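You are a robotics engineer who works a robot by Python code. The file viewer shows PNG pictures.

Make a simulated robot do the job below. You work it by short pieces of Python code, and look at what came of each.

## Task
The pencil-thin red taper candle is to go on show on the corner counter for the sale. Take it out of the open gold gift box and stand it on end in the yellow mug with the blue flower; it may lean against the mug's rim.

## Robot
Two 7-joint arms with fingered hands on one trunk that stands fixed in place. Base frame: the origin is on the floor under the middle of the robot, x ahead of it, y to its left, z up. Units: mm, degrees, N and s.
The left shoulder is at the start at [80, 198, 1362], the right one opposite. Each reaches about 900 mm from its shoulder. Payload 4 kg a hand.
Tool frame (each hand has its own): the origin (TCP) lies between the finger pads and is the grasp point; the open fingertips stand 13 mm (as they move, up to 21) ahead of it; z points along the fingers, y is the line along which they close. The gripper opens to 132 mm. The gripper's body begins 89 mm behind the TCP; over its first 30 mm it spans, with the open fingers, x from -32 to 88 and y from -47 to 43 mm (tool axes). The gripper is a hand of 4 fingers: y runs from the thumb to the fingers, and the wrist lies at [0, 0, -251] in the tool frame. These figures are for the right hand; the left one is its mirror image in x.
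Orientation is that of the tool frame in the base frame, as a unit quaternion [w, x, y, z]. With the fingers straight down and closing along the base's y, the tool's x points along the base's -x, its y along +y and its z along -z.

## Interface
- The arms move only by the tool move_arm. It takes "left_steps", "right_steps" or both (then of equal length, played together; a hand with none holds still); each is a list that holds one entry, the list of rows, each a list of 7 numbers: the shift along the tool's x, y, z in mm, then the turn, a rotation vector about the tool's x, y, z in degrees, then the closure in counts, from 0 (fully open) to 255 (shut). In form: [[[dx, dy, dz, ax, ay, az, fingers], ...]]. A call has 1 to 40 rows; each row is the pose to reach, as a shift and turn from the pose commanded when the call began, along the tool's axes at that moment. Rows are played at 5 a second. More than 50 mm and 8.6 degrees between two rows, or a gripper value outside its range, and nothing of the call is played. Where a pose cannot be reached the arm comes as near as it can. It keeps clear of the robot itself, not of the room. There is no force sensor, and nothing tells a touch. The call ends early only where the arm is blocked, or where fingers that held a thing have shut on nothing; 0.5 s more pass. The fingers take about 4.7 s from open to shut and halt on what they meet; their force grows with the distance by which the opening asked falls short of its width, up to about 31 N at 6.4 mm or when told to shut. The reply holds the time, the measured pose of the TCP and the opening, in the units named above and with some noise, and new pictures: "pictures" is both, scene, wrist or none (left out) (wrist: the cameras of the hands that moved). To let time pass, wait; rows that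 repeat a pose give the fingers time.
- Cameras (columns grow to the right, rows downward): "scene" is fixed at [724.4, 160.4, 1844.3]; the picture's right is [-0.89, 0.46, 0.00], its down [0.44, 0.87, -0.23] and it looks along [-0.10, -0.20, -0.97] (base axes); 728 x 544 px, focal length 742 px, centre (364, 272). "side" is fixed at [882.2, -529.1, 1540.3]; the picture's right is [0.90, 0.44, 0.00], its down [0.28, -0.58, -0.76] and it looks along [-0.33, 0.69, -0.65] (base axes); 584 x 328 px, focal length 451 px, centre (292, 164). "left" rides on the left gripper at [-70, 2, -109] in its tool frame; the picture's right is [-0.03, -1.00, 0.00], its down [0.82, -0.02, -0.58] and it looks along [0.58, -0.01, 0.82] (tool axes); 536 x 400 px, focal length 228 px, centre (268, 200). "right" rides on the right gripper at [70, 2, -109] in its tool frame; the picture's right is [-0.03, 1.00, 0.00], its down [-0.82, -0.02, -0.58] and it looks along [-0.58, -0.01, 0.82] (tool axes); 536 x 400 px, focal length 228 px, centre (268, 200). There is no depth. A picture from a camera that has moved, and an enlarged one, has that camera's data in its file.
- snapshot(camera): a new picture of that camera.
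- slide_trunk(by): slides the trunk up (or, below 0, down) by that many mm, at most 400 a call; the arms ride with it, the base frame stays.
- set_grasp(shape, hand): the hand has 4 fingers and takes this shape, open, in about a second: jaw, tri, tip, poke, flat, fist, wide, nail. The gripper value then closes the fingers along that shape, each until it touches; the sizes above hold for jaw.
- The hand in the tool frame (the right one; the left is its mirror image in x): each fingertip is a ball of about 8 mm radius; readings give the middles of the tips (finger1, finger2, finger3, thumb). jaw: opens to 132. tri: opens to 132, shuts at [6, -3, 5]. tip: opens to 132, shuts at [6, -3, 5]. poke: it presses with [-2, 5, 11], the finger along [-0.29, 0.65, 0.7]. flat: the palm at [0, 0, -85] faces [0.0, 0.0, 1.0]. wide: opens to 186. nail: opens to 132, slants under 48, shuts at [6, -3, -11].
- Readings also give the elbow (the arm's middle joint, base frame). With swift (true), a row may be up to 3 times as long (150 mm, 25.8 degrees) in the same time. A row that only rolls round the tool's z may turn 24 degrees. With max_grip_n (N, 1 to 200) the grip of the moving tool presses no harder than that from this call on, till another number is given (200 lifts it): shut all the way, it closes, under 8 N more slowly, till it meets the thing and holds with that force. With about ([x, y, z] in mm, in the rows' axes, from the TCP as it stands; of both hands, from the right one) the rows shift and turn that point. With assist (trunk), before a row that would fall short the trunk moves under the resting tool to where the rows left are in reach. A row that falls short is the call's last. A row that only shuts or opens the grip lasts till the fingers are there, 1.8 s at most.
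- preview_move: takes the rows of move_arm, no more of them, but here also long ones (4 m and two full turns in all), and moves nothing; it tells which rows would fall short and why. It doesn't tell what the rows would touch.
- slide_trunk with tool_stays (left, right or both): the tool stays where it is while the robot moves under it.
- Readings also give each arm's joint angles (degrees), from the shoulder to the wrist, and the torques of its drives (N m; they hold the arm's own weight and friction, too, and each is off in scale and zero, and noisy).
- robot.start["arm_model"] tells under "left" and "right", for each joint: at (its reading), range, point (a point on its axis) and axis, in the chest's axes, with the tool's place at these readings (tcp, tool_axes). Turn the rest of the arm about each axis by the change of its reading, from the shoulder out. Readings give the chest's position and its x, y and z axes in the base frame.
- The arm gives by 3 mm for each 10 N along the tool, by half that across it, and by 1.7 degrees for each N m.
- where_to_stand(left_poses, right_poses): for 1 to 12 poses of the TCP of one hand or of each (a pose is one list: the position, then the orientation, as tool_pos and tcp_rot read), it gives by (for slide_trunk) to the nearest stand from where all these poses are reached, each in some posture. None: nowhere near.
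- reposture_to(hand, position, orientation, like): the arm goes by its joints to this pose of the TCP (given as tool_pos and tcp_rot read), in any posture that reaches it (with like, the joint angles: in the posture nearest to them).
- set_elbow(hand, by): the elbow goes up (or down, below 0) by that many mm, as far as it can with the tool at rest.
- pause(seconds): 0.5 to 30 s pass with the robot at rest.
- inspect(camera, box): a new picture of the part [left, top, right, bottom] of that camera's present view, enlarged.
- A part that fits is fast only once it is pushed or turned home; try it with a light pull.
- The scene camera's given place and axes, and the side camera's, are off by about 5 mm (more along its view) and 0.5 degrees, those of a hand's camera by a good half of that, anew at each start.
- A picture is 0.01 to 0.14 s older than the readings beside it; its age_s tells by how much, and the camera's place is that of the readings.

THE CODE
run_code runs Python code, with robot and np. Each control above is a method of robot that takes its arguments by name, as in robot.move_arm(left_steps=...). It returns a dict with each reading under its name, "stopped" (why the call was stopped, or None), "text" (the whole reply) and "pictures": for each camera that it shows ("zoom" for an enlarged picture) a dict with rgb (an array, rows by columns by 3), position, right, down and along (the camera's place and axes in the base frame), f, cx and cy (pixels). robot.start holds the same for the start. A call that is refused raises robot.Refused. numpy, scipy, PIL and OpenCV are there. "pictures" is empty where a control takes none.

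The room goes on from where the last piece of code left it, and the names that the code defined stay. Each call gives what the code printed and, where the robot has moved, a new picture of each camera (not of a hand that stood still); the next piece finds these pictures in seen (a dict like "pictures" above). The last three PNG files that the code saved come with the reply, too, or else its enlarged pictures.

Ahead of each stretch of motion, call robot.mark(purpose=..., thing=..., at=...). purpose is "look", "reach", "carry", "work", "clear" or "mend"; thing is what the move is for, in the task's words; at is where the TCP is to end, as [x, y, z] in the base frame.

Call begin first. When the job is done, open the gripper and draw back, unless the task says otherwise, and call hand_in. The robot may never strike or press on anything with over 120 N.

Request:
begin()

```text
The code runs in /workdir/runs/start0.
t: 0.0
left_tool_pos: [569.5, 282.9, 1171.6]
left_tcp_rot: [0.001, 0.0, 1.0, 0.001]
left_width: 131.8
left_shape: jaw
left_fingertips: [[-17.7, 74.3, 4.9], [18.1, 74.0, 4.9], [18.4, -73.8, 5.1], [-18.5, -73.9, 5.6]]
left_joint angles: [9.9, 24.6, 91.2, 2.0, 72.2, -161.8, 152.3]
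left_joint torques: [-0.33, 17.17, 16.09, 8.3, -0.05, -0.01, -0.08]
left_elbow: [280.6, 232.1, 1314.9]
right_tool_pos: [597.8, -214.4, 1172.5]
right_tcp_rot: [0.0, 0.0, 1.0, -0.001]
right_width: 131.9
right_shape: jaw
right_fingertips: [[17.6, 73.9, 5.2], [-17.9, 74.2, 4.9], [-17.1, -74.4, 5.1], [18.1, -73.9, 4.8]]
right_joint angles: [1.9, 30.6, 81.0, 6.6, 105.6, 164.1, 13.7]
right_joint torques: [-0.77, 15.91, 11.67, 5.38, -0.13, -0.13, 0.16]
right_elbow: [308.2, -205.4, 1313.9]
trunk travel left (down, up): [-772.0, 68.0]
chest position: [4.9, 0.4, 1363.1]
chest axes: [[1.0, -0.0002, -0.0032], [0.0002, 1.0, -0.0002], [0.0032, 0.0002, 1.0]]
at 0 s; pictures: scene, right, left, side
```

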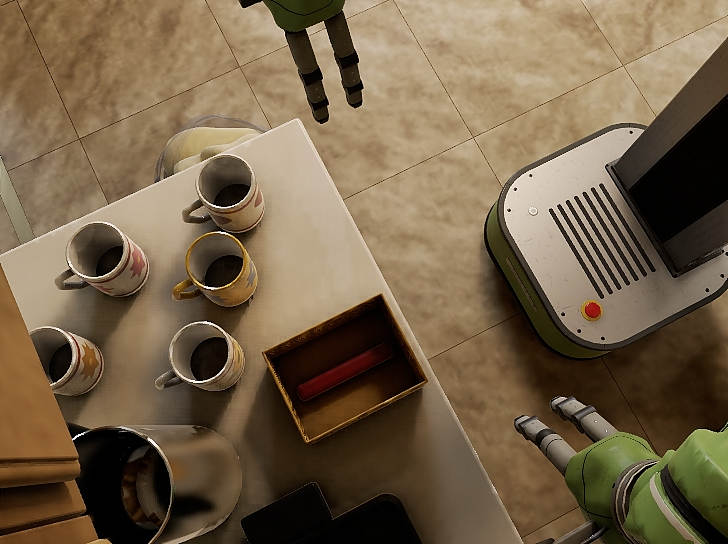

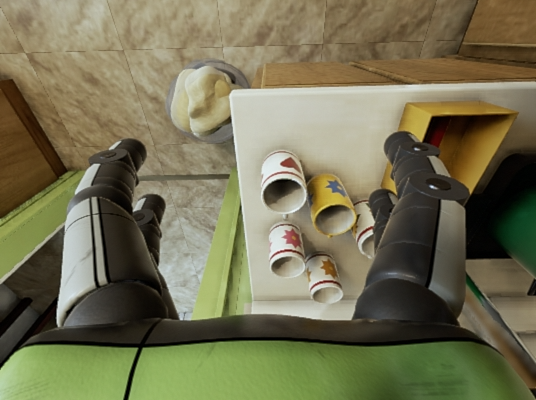

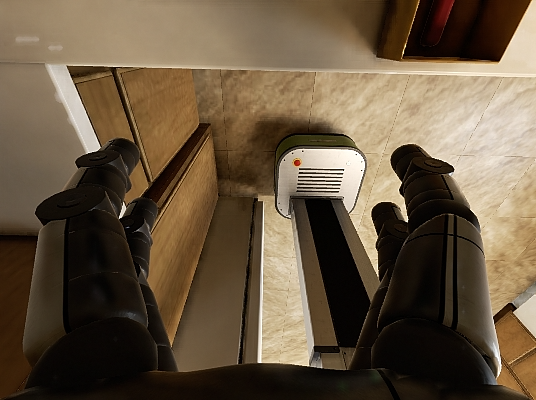

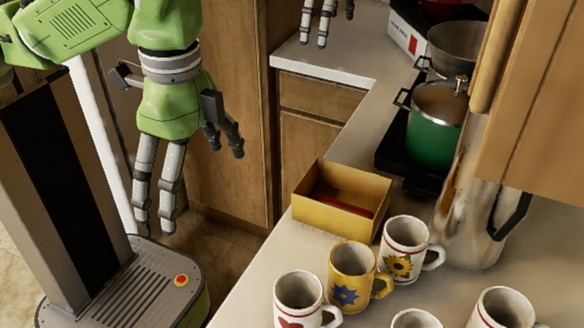

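```python
import json
from PIL import Image
S=robot.start
print(S.keys())
for k,v in S['pictures'].items():
    print(k,{a:(b if a!='rgb' else b.shape) for a,b in v.items()})
print(S['arm_model'])
z1=robot.inspect(camera='scene',box=[250,280,440,450])['pictures']['zoom']
z2=robot.inspect(camera='side',box=[280,145,410,250])['pictures']['zoom']
z3=robot.inspect(camera='side',box=[260,200,460,328])['pictures']['zoom']
for z in (z1,z2,z3): print({a:(b if a!='rgb' else b.shape) for a,b in z.items()})
```

```text
dict_keys(['stopped', 'text', 't', 'left_tool_pos', 'left_tcp_rot', 'left_width', 'left_shape', 'left_fingertips', 'left_joint angles', 'left_joint torques', 'left_elbow', 'right_tool_pos', 'right_tcp_rot', 'right_width', 'right_shape', 'right_fingertips', 'right_joint angles', 'right_joint torques', 'right_elbow', 'trunk travel left (down, up)', 'chest position', 'chest axes', 'pictures', 'arm_model'])
scene {'position': array([ 724.4,  160.4, 1844.3]), 'right': array([-0.8903,  0.4554,  0.    ]), 'down': array([ 0.4435,  0.8671, -0.2267]), 'along': array([-0.1033, -0.2019, -0.974 ]), 'f': 742.2, 'cx': 364.0, 'cy': 272.0, 'age_s': 0.054, 'rgb': (544, 728, 3)}
right {'position': array([ 529.7, -213.8, 1281.5]), 'right': array([0.0254, 0.9997, 0.0015]), 'down': array([ 0.8163, -0.0216,  0.5772]), 'along': array([ 0.5771, -0.0133, -0.8165]), 'f': 228.1, 'cx': 268.0, 'cy': 200.0, 'age_s': 0.024, 'rgb': (400, 536, 3)}
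left {'position': array([ 640.8,  283.9, 1281.9]), 'right': array([ 0.0242, -0.9997, -0.0017]), 'down': array([-0.8167, -0.0208,  0.5767]), 'along': array([-0.5766, -0.0126, -0.8169]), 'f': 228.1, 'cx': 268.0, 'cy': 200.0, 'age_s': 0.038, 'rgb': (400, 536, 3)}
side {'position': array([ 882.2, -529.1, 1540.3]), 'right': array([0.9003, 0.4352, 0.    ]), 'down': array([ 0.2821, -0.5835, -0.7616]), 'along': array([-0.3315,  0.6857, -0.648 ]), 'f': 450.6, 'cx': 292.0, 'cy': 164.0, 'age_s': 0.048, 'rgb': (328, 584, 3)}
{'left': {'at': [9.87, 24.57, 91.21, 2.01, 72.16, -161.81, 152.27], 'range': [[-107.0, 107.0], [-66.0, 124.0], [-26.0, 95.0], [2.0, 147.0], [-164.0, 164.0], [-164.0, 164.0], [-172.0, 172.0]], 'point': [[75.3, 197.3, 100.5], [75.7, 197.3, 0.4], [144.9, 209.3, -152.1], [278.1, 232.5, -46.2], [379.8, 250.2, -32.2], [560.3, 281.6, 65.1], [560.8, 281.8, -4.9]], 'axis': [[-0.0032, -0.0002, 1.0], [0.1714, -0.9852, 0.0004], [0.1714, -0.9852, 0.0004], [0.1714, -0.9852, 0.0004], [-0.87, -0.1516, -0.4691], [-0.7707, -0.4032, 0.4934], [-0.0075, -0.0023, 1.0]], 'slides': [False, False, False, False, False, False, False], 'tcp': [562.2, 282.2, -186.2], 'tool_axes': [[-1.0, 0.0011, -0.0075], [0.0011, 1.0, 0.0023], [0.0075, 0.0023, -1.0]]}, 'right': {'at': [1.92, 30.61, 81.02, 6.6, 105.65, 164.06, 13.73], 'range': [[-107.0, 107.0], [-66.0, 124.0], [-26.0, 95.0], [2.0, 147.0], [-164.0, 164.0], [-164.0, 164.0], [-172.0, 172.0]], 'point': [[75.3, -197.8, 100.4], [75.7, -197.8, 0.3], [161.6, -200.6, -143.9], [304.0, -205.4, -48.1], [407.0, -208.9, -33.3], [589.4, -215.0, 65.4], [589.8, -215.0, -4.6]], 'axis': [[0.0032, 0.0002, -1.0], [-0.0335, -0.9994, -0.0003], [-0.0335, -0.9994, -0.0003], [-0.0335, -0.9994, -0.0003], [0.8791, -0.0296, 0.4758], [0.844, 0.2055, -0.4954], [0.0056, 0.0003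, -1.0]], 'slides': [False, False, False, False, False, False, False], 'tcp': [590.8, -215.0, -185.9], 'tool_axes': [[-1.0, 0.0002, -0.0056], [0.0002, 1.0, 0.0003], [0.0056, 0.0003, -1.0]]}}
{'position': array([ 724.4,  160.4, 1844.3]), 'right': array([-0.8903,  0.4554,  0.    ]), 'down': array([ 0.4435,  0.8671, -0.2267]), 'along': array([-0.1033, -0.2019, -0.974 ]), 'f': 2375.0, 'cx': 424.8, 'cy': -25.6, 'age_s': 0.054, 'rgb': (544, 728, 3)}
{'position': array([ 882.2, -529.1, 1540.3]), 'right': array([0.9003, 0.4352, 0.    ]), 'down': array([ 0.2821, -0.5835, -0.7616]), 'along': array([-0.3315,  0.6857, -0.648 ]), 'f': 1407.5, 'cx': 126.4, 'cy': 59.4, 'age_s': 0.048, 'rgb': (328, 584, 3)}
{'position': array([ 882.2, -529.1, 1540.3]), 'right': array([0.9003, 0.4352, 0.    ]), 'down': array([ 0.2821, -0.5835, -0.7616]), 'along': array([-0.3315,  0.6857, -0.648 ]), 'f': 1154.6, 'cx': 117.8, 'cy': -92.2, 'age_s': 0.048, 'rgb': (328, 584, 3)}
at 0 s; pictures: 002_zoom.png, 003_zoom.png, 004_zoom.png
```

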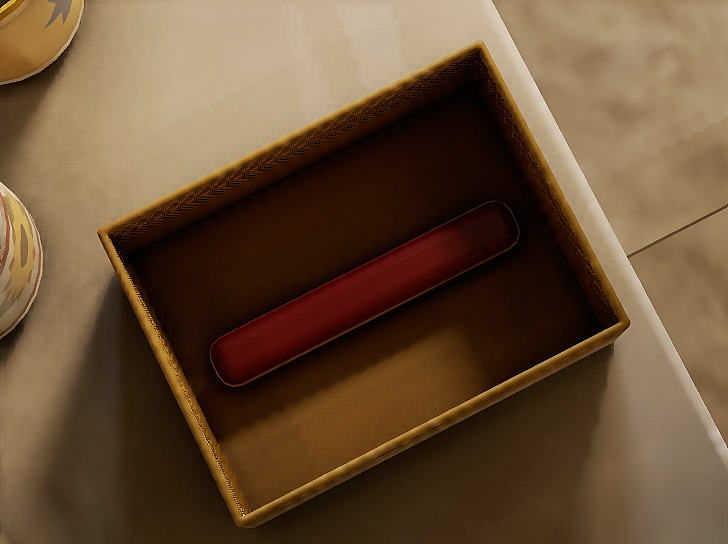

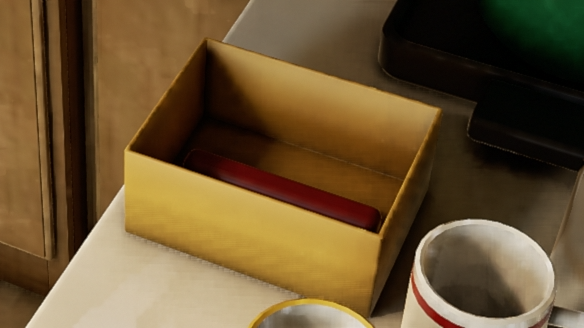

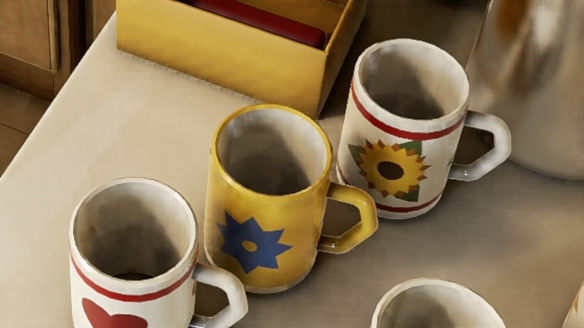

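```python
def ray(c,u,v):
    d=c['along']+c['right']*(u-c['cx'])/c['f']+c['down']*(v-c['cy'])/c['f']
    return np.array(c['position'],float),d/np.linalg.norm(d)
def tri(*obs):
    A=np.zeros((3,3));b=np.zeros(3);R=[]
    for c,u,v in obs:
        p,d=ray(c,u,v);M=np.eye(3)-np.outer(d,d);A+=M;b+=M@p;R.append((M,p))
    x=np.linalg.solve(A,b)
    return x.round(1),[round(float(np.linalg.norm(M@(x-p))),1) for M,p in R]
def onz(c,u,v,z):
    p,d=ray(c,u,v);return (p+d*(z-p[2])/d[2]).round(1)
def proj(c,X):
    q=np.array(X,float)-c['position'];w=q@c['along']
    return np.stack([c['cx']+c['f']*(q@c['right'])/w,c['cy']+c['f']*(q@c['down'])/w],-1)
print('box corners')
print(tri((z1,481,42),(z2,125,151)))
print(tri((z1,99,232),(z2,381,237)))
print(tri((z1,241,527),(z2,441,109)))
print(tri((z1,629,324),(z2,206,38)))
print('candle')
print(tri((z1,503,228),(z2,192,158)),tri((z1,226,360),(z2,373,217)))
z4=robot.inspect(camera='scene',box=[160,215,280,320])['pictures']['zoom']
z5=robot.inspect(camera='right',box=[380,85,530,205])['pictures']['zoom']
z6=robot.inspect(camera='left',box=[360,0,536,110])['pictures']['zoom']
```

```text
box corners
(array([622.3,   9.8, 959.8]), [1.4, 1.4])
(array([781.1,   9.2, 961.1]), [2.5, 2.5])
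(array([781.1, 129.3, 958.2]), [2.8, 2.8])
(array([622.6, 129.2, 957.9]), [1.1, 1.1])
candle
(array([641.7,  71.1, 907.9]), [2.8, 2.8]) (array([762.3,  68.4, 911.8]), [2.0, 2.0])
at 0 s; pictures: 005_zoom.png, 006_zoom.png, 007_zoom.png
```

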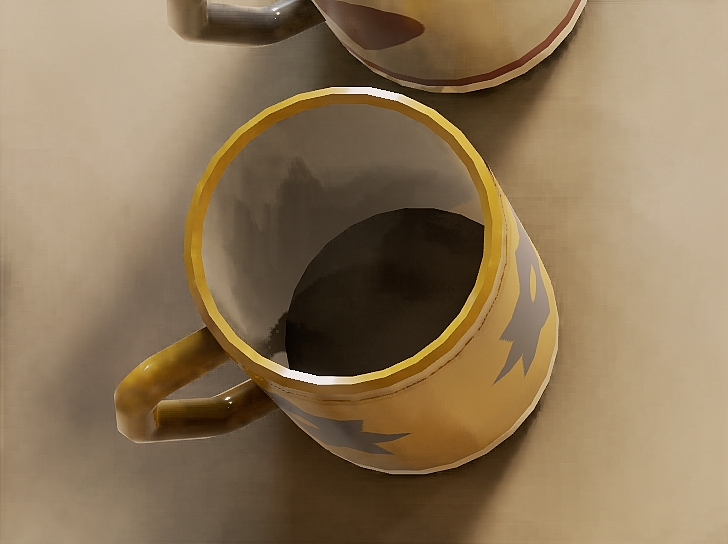

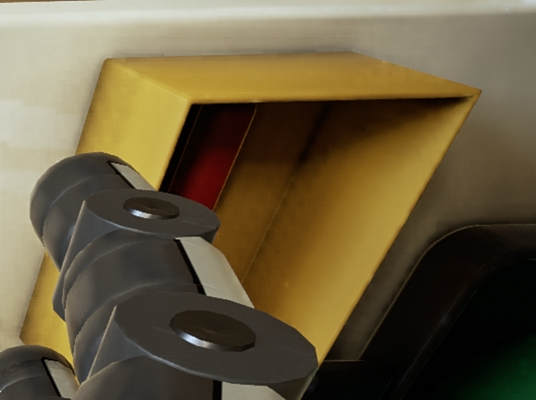

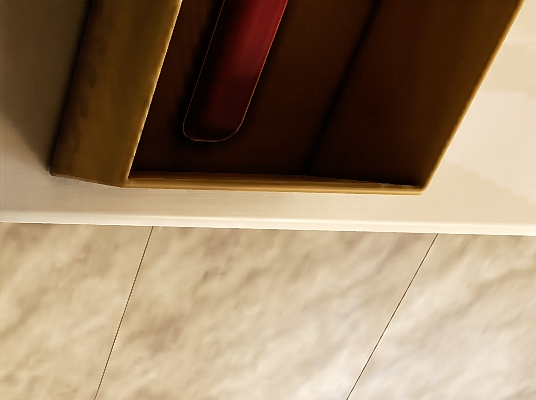

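```python
P=S['pictures']
print('near right top',tri((z1,481,42),(z2,125,151),(z5,189,101),(z6,424,193)))
print('near left top',tri((z1,629,324),(z2,206,38),(z5,481,90),(z6,125,187)))
print('hand only',tri((z5,189,101),(z6,424,193)),tri((z5,481,90),(z6,125,187)))
print('bottom near right',tri((z2,126,231),(z5,106,58)))
print('bottom near left',tri((z6,51,175),(z5,352,52)), tri((z6,51,175),(z5,352,52),(z1,613,343)))
print('counter corner',tri((P['scene'],299,118),(P['right'],230,91)))
# mug rim
print('mug rim centre',tri((z4,346,236),(z3,272,153)))
for zz in (990,1000):
    pts=[onz(z4,*p,zz) for p in [(184,245),(345,87),(507,232),(340,386),(232,133),(462,131),(457,341),(222,342)]]
    pts=np.array(pts);A=np.c_[2*pts[:,:2],np.ones(len(pts))];s=np.linalg.lstsq(A,(pts[:,:2]**2).sum(1),rcond=None)[0];print(zz,s[:2],np.sqrt(s[2]+s[0]**2+s[1]**2))
print('sunflower mug',tri((P['scene'],199,352),(z3,411,82)))
print('heart mug',tri((P['scene'],225,181),(z3,134,231)))
for zz in (900,905,910):
    print(zz,[onz(z1,*p,zz) for p in [(213,367),(516,220),(350,265),(372,317)]])
    print(zz,[onz(z6,*p,zz) for p in [(210,141),(205,55),(267,60)]])
z7=robot.inspect(camera='side',box=[380,0,584,280])['pictures']['zoom']
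z8=robot.inspect(camera='scene',box=[0,240,330,544])['pictures']['zoom']
z9=robot.inspect(camera='scene',box=[285,330,405,415])['pictures']['zoom']
```

```text
near right top (array([622.5,   8. , 961.7]), [2.9, 0.7, 2.1, 2.5])
near left top (array([622.2, 126.6, 960.1]), [3.4, 0.3, 2.6, 3.0])
hand only (array([621.9,   6.2, 962.4]), [1.7, 1.7]) (array([621. , 124.1, 961. ]), [1.7, 1.7])
bottom near right (array([620.3,  10.5, 888. ]), [1.1, 1.1])
bottom near left (array([621.1, 125.8, 890.1]), [1.6, 1.6]) (array([622.5, 128. , 888.8]), [2.8, 2.6, 3.7])
counter corner (array([ 599.8, -278.9,  874.1]), [2.6, 2.6])
mug rim centre (array([ 781.4, -108.7,  991.6]), [1.8, 1.8])
990 [ 783.45695636 -108.93698784] 36.22944849578611
1000 [ 782.77591949 -105.79707922] 35.78361050175827
sunflower mug (array([842.4, -19.2, 992.1]), [3.6, 3.6])
heart mug (array([ 731.3, -193.6,  994. ]), [1.3, 1.3])
900 [array([770.5,  67.8, 900. ]), array([637.7,  70.7, 900. ]), array([704.6,  56.6, 900. ]), array([706.1,  78.8, 900. ])]
900 [array([637.9,  61.1, 900. ]), array([668.3,  76.4, 900. ]), array([667.2,  49. , 900. ])]
905 [array([770.3,  68.3, 905. ]), array([638.1,  71.2, 905. ]), array([704.7,  57.1, 905. ]), array([706.2,  79.3, 905. ])]
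905 [array([638.,  64., 905.]), array([667.9,  79.1, 905. ]), array([666.9,  52.1, 905. ])]
910 [array([770. ,  68.8, 910. ]), array([638.6,  71.7, 910. ]), array([704.8,  57.7, 910. ]), array([706.3,  79.7, 910. ])]
910 [array([638. ,  66.9, 910. ]), array([667.5,  81.9, 910. ]), array([666.5,  55.1, 910. ])]
at 0 s; pictures: 008_zoom.png, 009_zoom.png, 010_zoom.png
```

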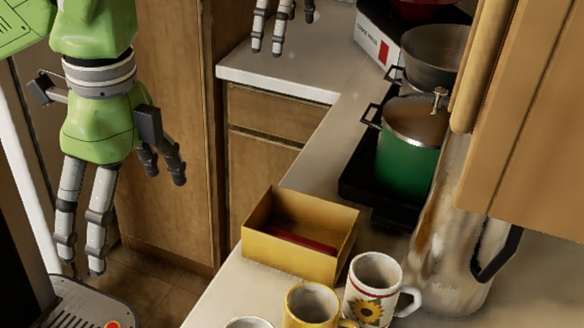

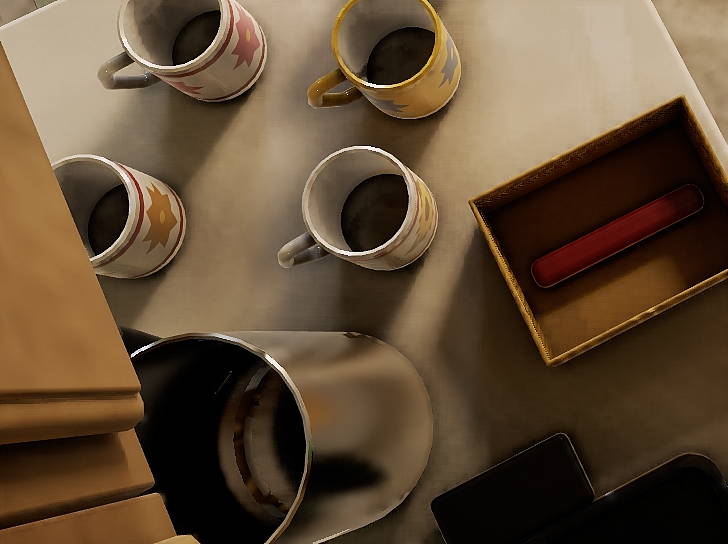

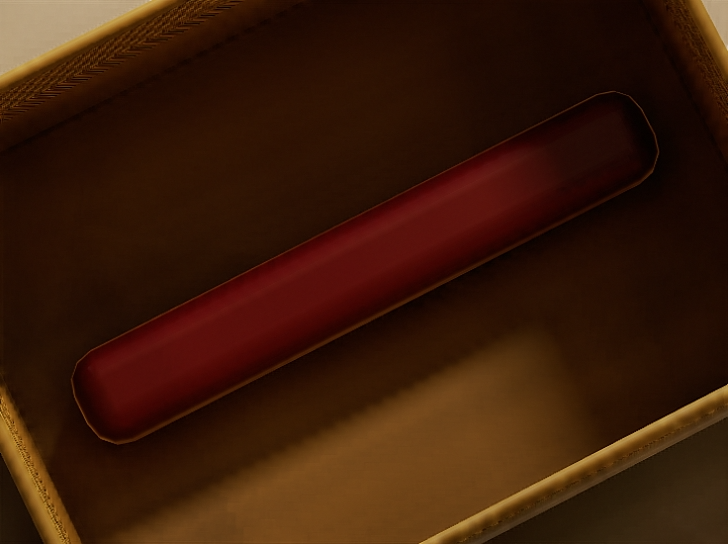

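```python
za=robot.inspect(camera='side',box=[100,70,270,245])['pictures']['zoom']
zb=robot.inspect(camera='scene',box=[250,0,400,130])['pictures']['zoom']
zc=robot.inspect(camera='scene',box=[495,380,728,544])['pictures']['zoom']
def circ(pts):
    pts=np.array(pts);A=np.c_[2*pts[:,:2],np.ones(len(pts))];s=np.linalg.lstsq(A,(pts[:,:2]**2).sum(1),rcond=None)[0];return s[:2].round(1),np.sqrt(s[2]+s[0]**2+s[1]**2).round(1)
print('inner rim',circ([onz(z4,*p,992) for p in [(202,245),(345,103),(485,232),(335,375),(247,144),(448,143),(441,333),(235,331)]]))
for zz in (888,895,900,905,910):
    print(zz,'floor',circ([onz(z4,*p,zz) for p in [(286,330),(293,291),(312,259),(340,232),(375,215),(412,208),(450,212),(482,225),(288,362)]]),'outer base',circ([onz(z4,*p,zz) for p in [(559,318),(554,362),(536,405),(504,441),(462,465),(415,475),(368,469)]]))
```

```text
inner rim (array([ 783.7, -108. ]), np.float64(32.1))
888 floor (array([ 785.5, -110.7]), np.float64(32.3)) outer base (array([ 785.2, -109.8]), np.float64(36.8))
895 floor (array([ 785.1, -108.6]), np.float64(32.1)) outer base (array([ 784.8, -107.9]), np.float64(36.6))
900 floor (array([ 784.8, -107.4]), np.float64(31.8)) outer base (array([ 784.5, -106.5]), np.float64(36.4))
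905 floor (array([ 784.4, -105.9]), np.float64(31.7)) outer base (array([ 784.1, -105.1]), np.float64(36.2))
910 floor (array([ 784.1, -104.5]), np.float64(31.5)) outer base (array([ 783.9, -103.7]), np.float64(36.0))
at 0 s; pictures: 011_zoom.png, 012_zoom.png, 013_zoom.png
```

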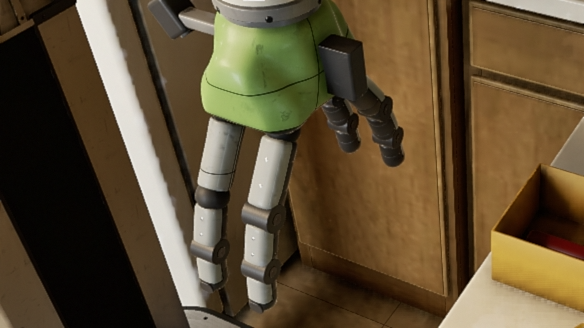

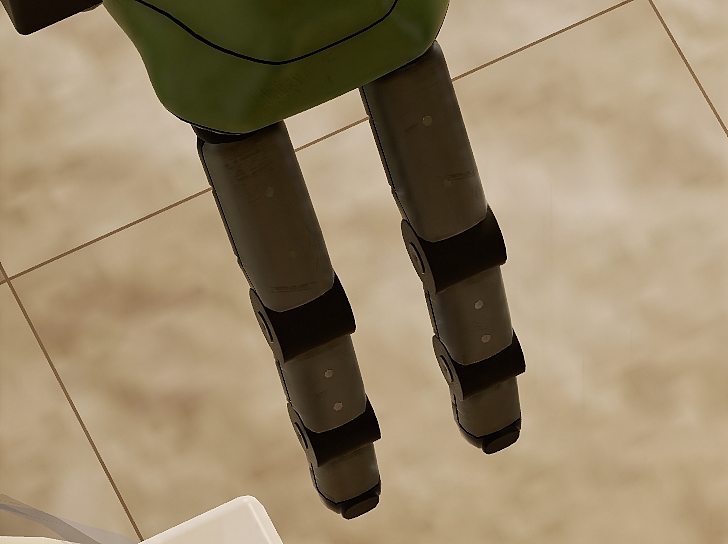

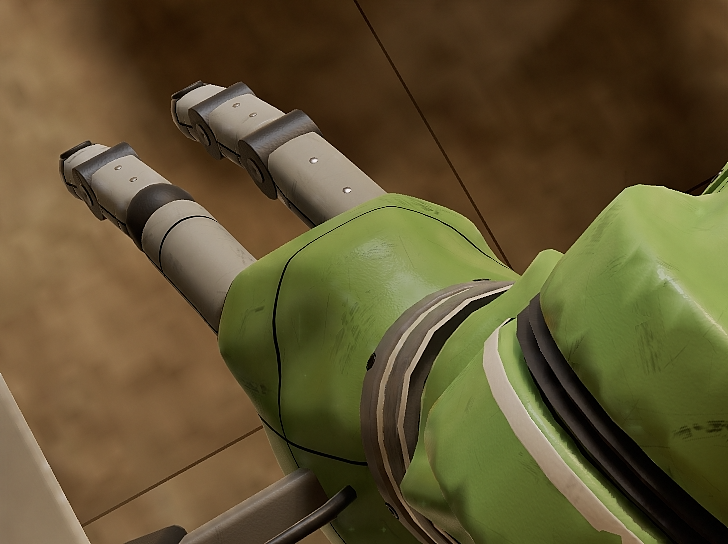

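```python
from scipy.spatial.transform import Rotation as Rot, Slerp
from scipy.optimize import least_squares
AM=S['arm_model']
def q2R(q): return Rot.from_quat([q[1],q[2],q[3],q[0]]).as_matrix()
def R2q(R):
    x,y,z,w=Rot.from_matrix(R).as_quat();return [float(w),float(x),float(y),float(z)]
def fk(h,q,chest,pts=False):
    m=AM[h];R=np.eye(3);t=np.zeros(3);J=[]
    for i in range(7):
        a=np.array(m['axis'][i]);a/=np.linalg.norm(a);p=np.array(m['point'][i])
        J.append(R@p+t+chest)
        Ri=Rot.from_rotvec(a*np.radians(q[i]-m['at'][i])).as_matrix()
        t=t+R@(p-Ri@p);R=R@Ri
    o=(R@np.array(m['tcp'])+t+chest, R@Rot.from_matrix(np.array(m['tool_axes']).T).as_matrix())
    return o+(np.array(J),) if pts else o
def ik(h,p,R,q0,chest):
    lo,hi=np.array(AM[h]['range']).T
    def f(q):
        pp,RR=fk(h,q,chest)
        return np.r_[pp-p,Rot.from_matrix(RR@R.T).as_rotvec()*300,(q-q0)*0.02]
    r=least_squares(f,np.clip(q0,lo+.01,hi-.01),bounds=(lo,hi))
    return r.x,np.linalg.norm(r.fun[:6])
Rz=lambda a:Rot.from_euler('z',a,degrees=True).as_matrix()
Ry=lambda a:Rot.from_euler('y',a,degrees=True).as_matrix()
Rdown=np.diag([-1.,1,-1])
def placeR(Rg,phi,beta):
    # world rotation: free end (+X) -> down, fingers (-Z) -> azimuth phi, beta below horizontal
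    return Rz(phi+180)@Ry(90-beta)@Rg
ch0=np.array(S['chest position'])
for name,h,Rg,phis in [('L1','left',Rdown,(-30,-60,-90)),('L2','left',Rz(180)@Rdown,(-30,-60,-90)),('R1','right',Rdown,(15,45,90))]:
    for phi in phis:
        Rp=placeR(Rg,phi,15)
        poses=[[663,66,907]+R2q(Rg),[663,66,1020]+R2q(Rg),[785,-109,1120]+R2q(Rp),[785,-109,1020]+R2q(Rp)]
        r=robot.where_to_stand(**{h+'_poses':poses})
        print(name,phi,r['text'])
r=robot.where_to_stand(left_poses=[[745,66,907]+R2q(Rdown),[745,66,1000]+R2q(Rdown)]);print(r['text'])
```

```text
L1 -30 by: -200.0
L1 -60 by: -200.0
L1 -90 by: None
L2 -30 by: -200.0
L2 -60 by: -200.0
L2 -90 by: None
R1 15 by: None
R1 45 by: None
R1 90 by: None
by: None
at 0 s; pictures: scene, side
```

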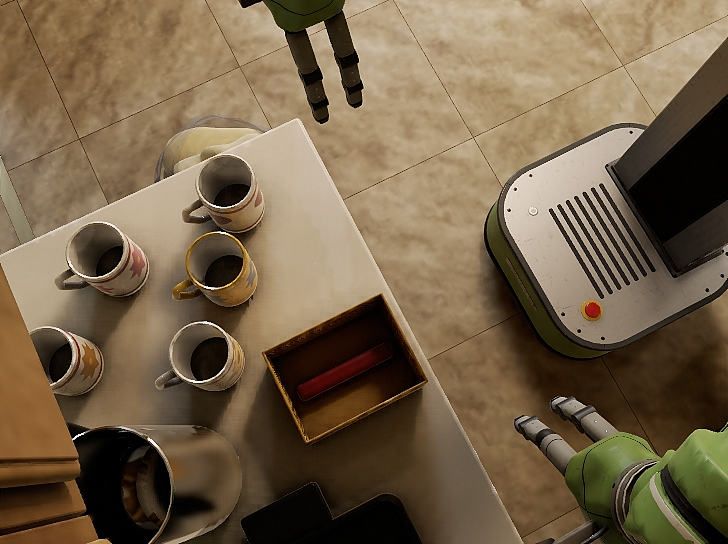

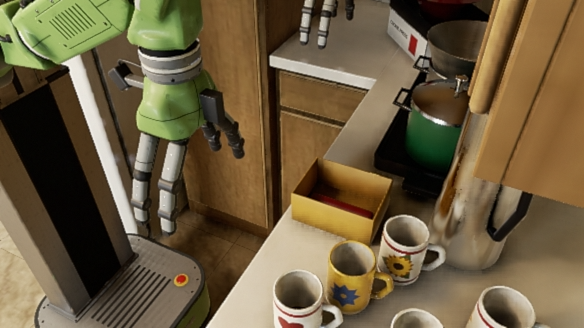

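```python
np.set_printoptions(suppress=True,precision=1,linewidth=160)
def sim(h,way,q0,chest,n=8,verbose=True):
    q=np.array(q0,float);out=[]
    p0,R0=fk(h,q,chest)
    for p1,R1 in way:
        sl=Slerp([0,1],Rot.from_matrix([R0,R1]));mx=0;me=0
        for s in np.linspace(0,1,n+1)[1:]:
            qn,e=ik(h,p0+(np.array(p1)-p0)*s,sl(s).as_matrix(),q,chest);mx=max(mx,abs(qn-q).max());me=max(me,e);q=qn
        p0,R0=np.array(p1,float),R1
        if verbose: print('  ',p0,q,'maxstep',round(mx),'err',round(me,1),'elbow',fk(h,q,chest,True)[2][3])
    return q
q0=np.array(S['left_joint angles'])
for dz in (-150,-200):
  ch=ch0+[0,0,dz]
  for name,Rg,pre in [('L1',Rdown,[]),('L2',Rz(180)@Rdown,[([620,170,1030],Rz(-90)@Rdown)])]:
    print(dz,name)
    q=sim('left',pre+[([663,66,1020],Rg),([663,66,907],Rg),([663,66,1020],Rg)],q0,ch)
    for phi in (-30,-45,-60):
        Rp=placeR(Rg,phi,15);print(' phi',phi)
        sim('left',[([785,-109,1115],Rp),([785,-109,1020],Rp)],q,ch,n=16)
```

```text
-150 L1
   [ 663.   66. 1020.] [ -12.7   58.1   44.     8.7   57.2 -144.2  159.9] maxstep 10 err 0.0 elbow [ 372.4  131.7 1195.8]
   [663.  66. 907.] [ -12.7   46.4   37.2   20.9   48.5 -132.2  151.2] maxstep 2 err 0.0 elbow [ 366.1  133.2 1115.8]
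   [ 663.   66. 1020.] [ -12.7   58.1   44.1    8.5   57.  -143.9  159.7] maxstep 2 err 0.0 elbow [ 372.3  131.8 1196.4]
 phi -30
   [ 785. -109. 1115.] [-19.7 101.3 -26.    2.  102.3 -14.3 172. ] maxstep 43 err 109.6 elbow [ 397.    84.2 1239.5]
   [ 785. -109. 1020.] [-19.1  94.7 -26.    2.  107.1 -16.4 167.8] maxstep 4 err 105.7 elbow [ 399.    87.7 1200.9]
 phi -45
   [ 785. -109. 1115.] [-13.2  99.4 -26.    2.  109.2 -40.7 172. ] maxstep 29 err 91.9 elbow [ 408.4  120.5 1228.7]
   [ 785. -109. 1020.] [-12.7  93.4 -26.    2.  108.8 -41.6 172. ] maxstep 0 err 90.2 elbow [ 408.8  123.5 1193.1]
 phi -60
   [ 785. -109. 1115.] [-10.   98.5 -26.    2.  111.7 -57.2 172. ] maxstep 21 err 81.6 elbow [ 412.5  139.  1223.2]
   [ 785. -109. 1020.] [ -9.6  92.6 -26.    2.  110.5 -57.6 172. ] maxstep 0 err 79.4 elbow [ 412.1  141.7 1188.7]
-150 L2
   [ 620.  170. 1030.] [  -2.9   38.8   69.2    9.9   74.3 -164.    77.2] maxstep 10 err 0.0 elbow [ 334.2  184.7 1169.5]
   [ 663.   66. 1020.] [ -12.7   58.    31.3   28.6   74.4 -164.    -2.9] maxstep 10 err 0.0 elbow [ 383.9  129.2 1159.5]
   [663.  66. 907.] [ -12.7   52.2   13.8   46.1   59.4 -147.   -17.8] maxstep 3 err 0.0 elbow [ 374.3  131.4 1076. ]
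   [ 663.   66. 1020.] [ -12.7   57.9   32.    27.7   73.2 -162.8   -4. ] maxstep 3 err 0.0 elbow [ 383.3  129.3 1160.9]
 phi -30
   [ 785. -109. 1115.] [-20.6  29.   41.3  52.5  27.4 -56.9  94.7] maxstep 13 err 0.0 elbow [ 316.6  109.4 1044.6]
   [ 785. -109. 1020.] [-20.6  24.1  34.7  53.   26.4 -44.3  87.3] maxstep 1 err 0.0 elbow [ 297.2  116.7 1004.5]
 phi -45
   [ 785. -109. 1115.] [-14.2  34.6  37.9  47.   54.9 -62.8  73.6] maxstep 9 err 0.0 elbow [ 339.2  132.3 1060. ]
   [ 785. -109. 1020.] [-14.2  30.2  30.8  47.9  57.8 -53.2  61.5] maxstep 1 err 0.0 elbow [ 322.4  136.5 1019.3]
 phi -60
   [ 785. -109. 1115.] [ -8.5 105.2 -26.    2.   94.3 -63.4  18.5] maxstep 16 err 32.2 elbow [ 410.5  148.1 1262.2]
   [ 785. -109. 1020.] [ -8.8  96.  -26.    2.  101.1 -60.    5.6] maxstep 1 err 31.9 elbow [ 413.7  146.2 1208.3]
-200 L1
   [ 663.   66. 1020.] [ -12.7   66.1   40.5    7.5   63.5 -151.9  166.1] maxstep 11 err 0.0 elbow [ 377.2  130.7 1178.7]
   [663.  66. 907.] [ -12.7   50.2   37.7   22.2   56.  -142.6  158.7] maxstep 3 err 0.0 elbow [ 371.5  132.  1086.6]
   [ 663.   66. 1020.] [ -12.7   66.1   40.6    7.4   63.3 -151.7  166. ] maxstep 3 err 0.0 elbow [ 377.1  130.7 1179. ]
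 phi -30
   [ 785. -109. 1115.] [-20.2 104.6 -26.    2.  101.9 -12.8 172. ] maxstep 39 err 121.2 elbow [ 394.    82.2 1209.1]
   [ 785. -109. 1020.] [-19.3  98.3 -26.    2.  102.7 -15.4 172. ] maxstep 0 err 115.8 elbow [ 398.6   86.  1172. ]
 phi -45
   [ 785. -109. 1115.] [-13.7 102.8 -26.    2.  109.2 -39.6 172. ] maxstep 16 err 106.2 elbow [ 406.5  118.5 1198.2]
   [ 785. -109. 1020.] [-13.   96.5 -26.    2.  109.1 -41.3 172. ] maxstep 0 err 104.5 elbow [ 409.2  122.1 1161.5]
 phi -60
   [ 785. -109. 1115.] [-10.4 101.7 -26.    2.  112.1 -56.4 172. ] maxstep 27 err 99.5 elbow [ 411.   137.1 1192.2]
   [ 785. -109. 1020.] [ -9.8  95.7 -26.    2.  111.2 -57.6 172. ] maxstep 0 err 97.5 elbow [ 412.8  140.5 1156.5]
-200 L2
   [ 620.  170. 1030.] [  -2.9   47.2   69.9    2.    74.3 -164.    77.2] maxstep 10 err 9.6 elbow [ 336.5  184.6 1158.7]
   [ 663.   66. 1020.] [ -12.7   65.1   35.3   17.5   74.4 -164.    -2.9] maxstep 10 err 5.3 elbow [ 383.9  129.2 1159.5]
   [663.  66. 907.] [ -12.7   52.7   24.9   37.4   65.3 -154.1  -12. ] maxstep 3 err 0.0 elbow [ 378.6  130.4 1061.5]
   [ 663.   66. 1020.] [ -12.7   65.1   35.5   17.1   73.8 -163.5   -3.5] maxstep 3 err 0.0 elbow [ 383.6  129.2 1160.2]
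 phi -30
   [ 785. -109. 1115.] [-20.5  31.   51.1  43.2  27.8 -59.8  96.2] maxstep 13 err 0.0 elbow [ 322.3  107.2 1032.8]
   [ 785. -109. 1020.] [-20.6  23.5  46.   46.1  26.5 -48.6  90. ] maxstep 1 err 0.0 elbow [302.8 114.6 985. ]
 phi -45
   [ 785. -109. 1115.] [-14.2  37.3  45.8  39.3  54.5 -65.6  76.5] maxstep 9 err 0.0 elbow [ 345.3  130.7 1046.1]
   [ 785. -109. 1020.] [-14.2  30.1  40.5  42.5  56.3 -56.9  66.5] maxstep 1 err 0.0 elbow [327.9 135.2 997.4]
 phi -60
   [ 785. -109. 1115.] [ -8.6 110.1 -26.    2.   91.  -64.9  25.1] maxstep 24 err 32.6 elbow [ 405.2  148.7 1240.4]
   [ 785. -109. 1020.] [ -8.6 100.8 -26.    2.   97.5 -61.9  12.4] maxstep 1 err 32.9 elbow [ 413.2  147.3 1186.5]
at 0 s; pictures: none, as the robot has not moved
```

```python
st={'r':S}
def cur():
    r=st['r'];return np.array(r['left_tool_pos'],float),q2R(r['left_tcp_rot'])
def rows_for(poses):
    p0,R0=cur();rows=[]
    for p,R,g in poses:
        rows.append([float(v) for v in np.r_[R0.T@(np.array(p)-p0),np.degrees(Rot.from_matrix(R0.T@R).as_rotvec()),g]])
    return rows
def go(poses,**k):
    r=robot.move_arm(left_steps=[rows_for(poses)],**k);st['r']=r
    print('stopped',r['stopped'])
    for a in ('t','left_tool_pos','left_tcp_rot','left_width','left_fingertips','left_joint angles','left_joint torques','chest position'): print(a,r[a])
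    return r
def ease(n,a=0.2):
    t=np.linspace(0,1,n+1)[1:];v=1/(1-a)
    return np.where(t<a,v*t*t/(2*a),np.where(t>1-a,1-v*(1-t)**2/(2*a),v*(t-a/2)))
cnt=lambda w:255*(1-w/132)
robot.mark(purpose='reach',thing='red taper candle',at=[663,66,1000])
r=robot.slide_trunk(by=-150);st['r']=r;print(r['text'])
p0,R0=cur();p1=np.array([663,66,1000.])
poses=[(p0+(p1-p0)*s,Rz(-181.2*s)@Rdown,cnt(42)*s) for s in ease(26,0.15)]
pv=robot.preview_move(left_steps=[rows_for(poses)]);print(pv['text'])
```

```text
t: 2.4
left_tool_pos: [568.9, 282.1, 1022.0]
left_tcp_rot: [0.0, 0.0, 1.0, 0.001]
left_width: 131.8
left_shape: jaw
left_fingertips: [[-17.7, 74.3, 4.9], [18.1, 74.0, 4.9], [18.4, -73.8, 5.1], [-18.5, -73.9, 5.6]]
left_joint angles: [9.8, 23.5, 90.3, 4.2, 72.8, -162.5, 152.9]
left_joint torques: [0.14, 17.91, 15.9, 8.62, 0.01, -0.02, -0.07]
left_elbow: [284.6, 233.4, 1166.7]
right_tool_pos: [596.5, -214.5, 1023.2]
right_tcp_rot: [-0.001, 0.0, 1.0, -0.001]
right_width: 131.9
right_shape: jaw
right_fingertips: [[17.6, 73.9, 5.2], [-17.9, 74.2, 4.9], [-17.1, -74.4, 5.1], [18.1, -73.9, 4.8]]
right_joint angles: [1.9, 29.7, 80.2, 8.5, 104.9, 164.8, 13.0]
right_joint torques: [-1.17, 16.37, 11.55, 5.75, -0.08, -0.12, 0.17]
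right_elbow: [309.7, -206.1, 1162.8]
trunk travel left (down, up): [-622.0, 218.0]
chest position: [3.0, 0.3, 1218.4]
chest axes: [[1.0, 0.0, -0.0029], [0.0, 1.0, -0.0002], [0.0029, 0.0002, 1.0]]
left hand would fall short: row 25, 26 (row 25: joint 4, 7 at its end (1 is at the shoulder); short by 2.0 mm and 161.0 degrees; another posture of the arm reaches the last pose; with assist the robot looks for a place from which the rows are in reach)
left fingertips at the last pose, as now bent (base frame): [[642.0, -7.0, 996.0], [678.0, -8.0, 996.0], [682.0, 140.0, 996.0], [646.0, 141.0, 996.0]]
at 2 s; pictures: scene, right, left, side
```

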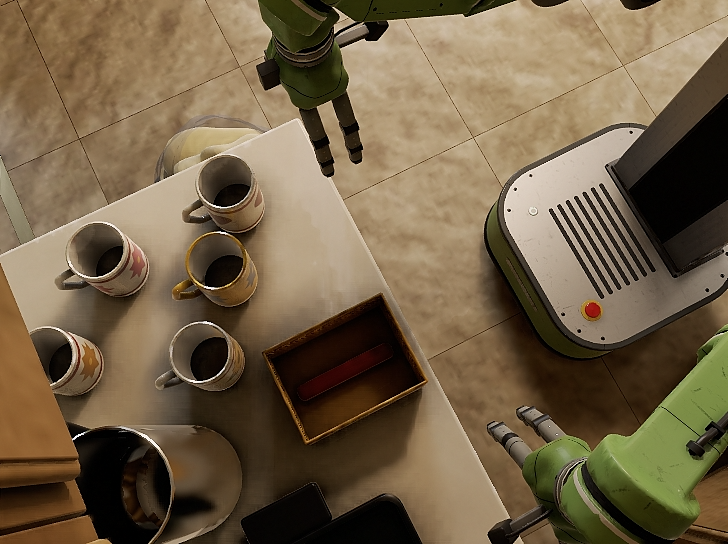

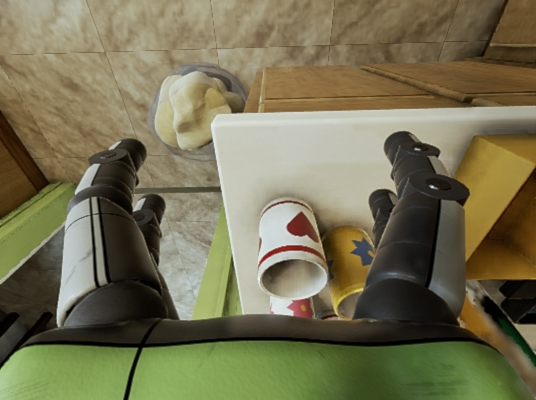

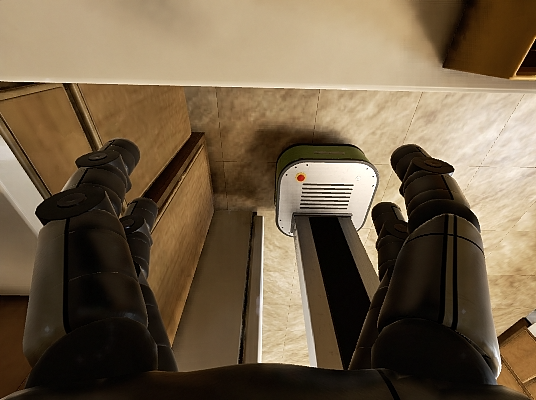

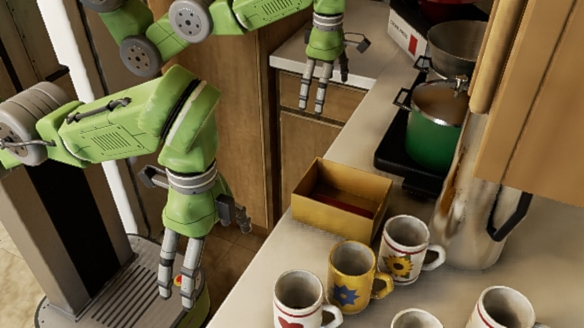

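```python
poses=[(p0+(p1-p0)*s,Rz(-179*s)@Rdown,cnt(42)*s) for s in ease(26,0.15)]
pv=robot.preview_move(left_steps=[rows_for(poses)]);print(pv['text'])
if 'fall short' not in pv['text']:
    r=go(poses)
    ya=robot.inspect(camera='side',box=[270,90,420,250])['pictures']['zoom']
```

```text
every row is in reach
left fingertips at the last pose, as now bent (base frame): [[645.0, -8.0, 996.0], [681.0, -7.0, 996.0], [679.0, 140.0, 996.0], [643.0, 140.0, 996.0]]
stopped None
t 8.7
left_tool_pos [660.9, 66.2, 1001.1]
left_tcp_rot [0.0, 1.0, 0.011, 0.002]
left_width 42.5
left_fingertips [[-18.2, 29.3, 5.0], [18.1, 28.6, 5.1], [17.7, -28.9, 4.4], [-18.4, -28.8, 5.1]]
left_joint angles [-12.8, 52.3, 40.8, 21.5, 63.2, -151.8, -12.6]
left_joint torques [0.12, 23.14, 17.75, 8.27, 0.01, -0.04, -0.09]
chest position [4.3, -0.7, 1218.7]
at 9 s; pictures: scene, left, side, 030_zoom.png
```

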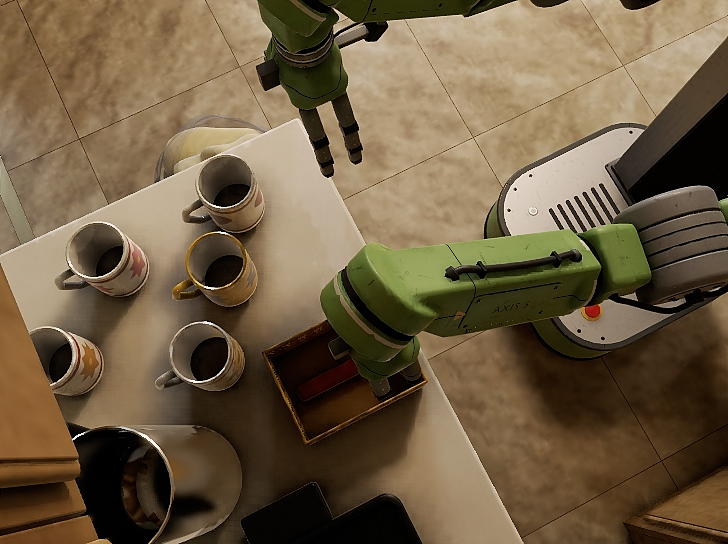

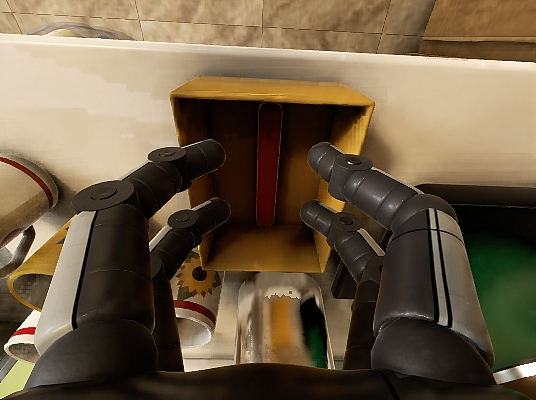

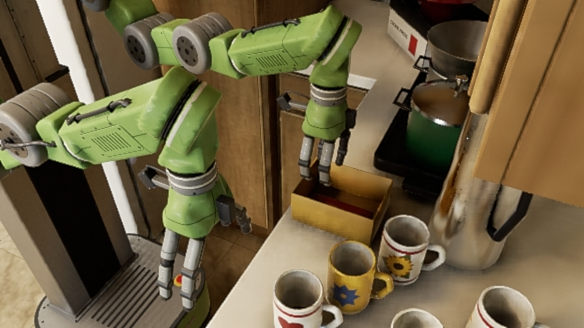

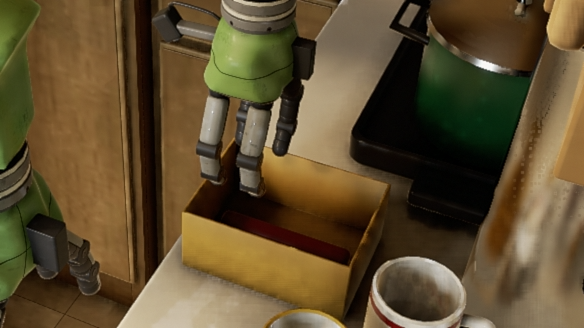

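```python
L=seen['left'];pc,Rc=cur()
def tool_on_x(c,u,v,x):
    p,d=ray(c,u,v);p=Rc.T@(p-pc);d=Rc.T@d;return (p+d*(x-p[0])/d[0]).round(1)
for n,uv in dict(pipL=(104,192),pipLout=(72,201),dipL=(167,153),dipR=(353,160),tipL=(210,155),tipR=(323,157),pipR=(428,215),pipRout=(458,212)).items():
    print(n,tool_on_x(L,*uv,-28),tool_on_x(L,*uv,-18))
for uv in [(170,93),(375,102),(205,270),(324,272)]: print(onz(L,*uv,961))
w1=robot.inspect(camera='left',box=[140,70,400,280])['pictures']['zoom']
def save(c,name,g=0.6,k=2):
    a=(255*(c['rgb']/255.)**g).astype(np.uint8);im=Image.fromarray(a);im.resize((im.width*k,im.height*k),Image.LANCZOS).save(name)
save(w1,'w1.png')
```

```text
pipL [-28.  53. -48.] [-18.   65.4 -33.2]
pipLout [-28.   59.5 -53.2] [-18.   73.5 -39.6]
dipL [-28.   44.  -17.1] [-18.   54.3   5.2]
dipR [-28.  -35.7 -20. ] [-18.  -44.8   1.6]
tipL [-28.   25.4 -18.2] [-18.   31.1   3.9]
tipR [-28.  -23.4 -17.6] [-18.  -29.4   4.5]
pipR [-28.  -46.7 -56.8] [-18.  -58.4 -44.1]
pipRout [-28.  -56.8 -55.1] [-18. -71. -42.]
[621.2   5.7 961. ]
[620.5 130.4 961. ]
[788.5   7.7 961. ]
[786.3 130.4 961. ]
at 9 s; pictures: w1.png
```

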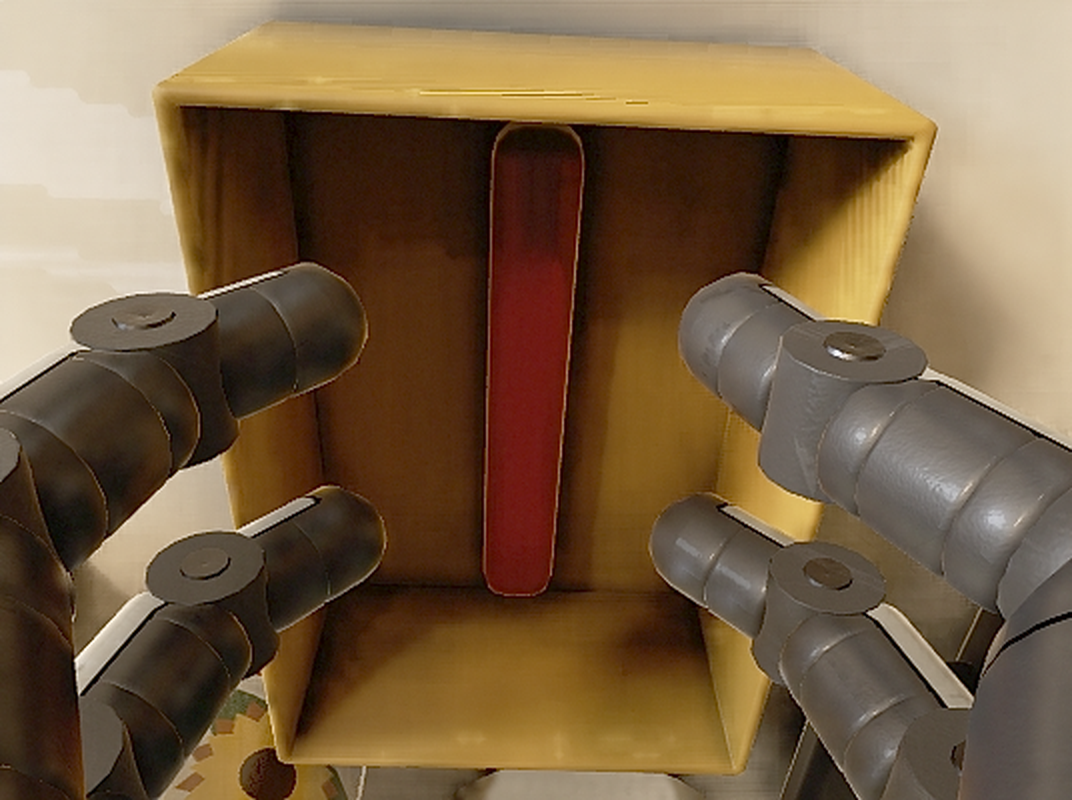

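```python
w2=robot.inspect(camera='left',box=[55,130,255,310])['pictures']['zoom']
w3=robot.inspect(camera='left',box=[285,130,485,310])['pictures']['zoom']
save(w2,'w2.png',0.5);save(w3,'w3.png',0.5)
w4=robot.inspect(camera='side',box=[285,125,375,200])['pictures']['zoom']
save(w4,'w4.png',0.7)
```

```text
at 9 s; pictures: w2.png, w3.png, w4.png
```

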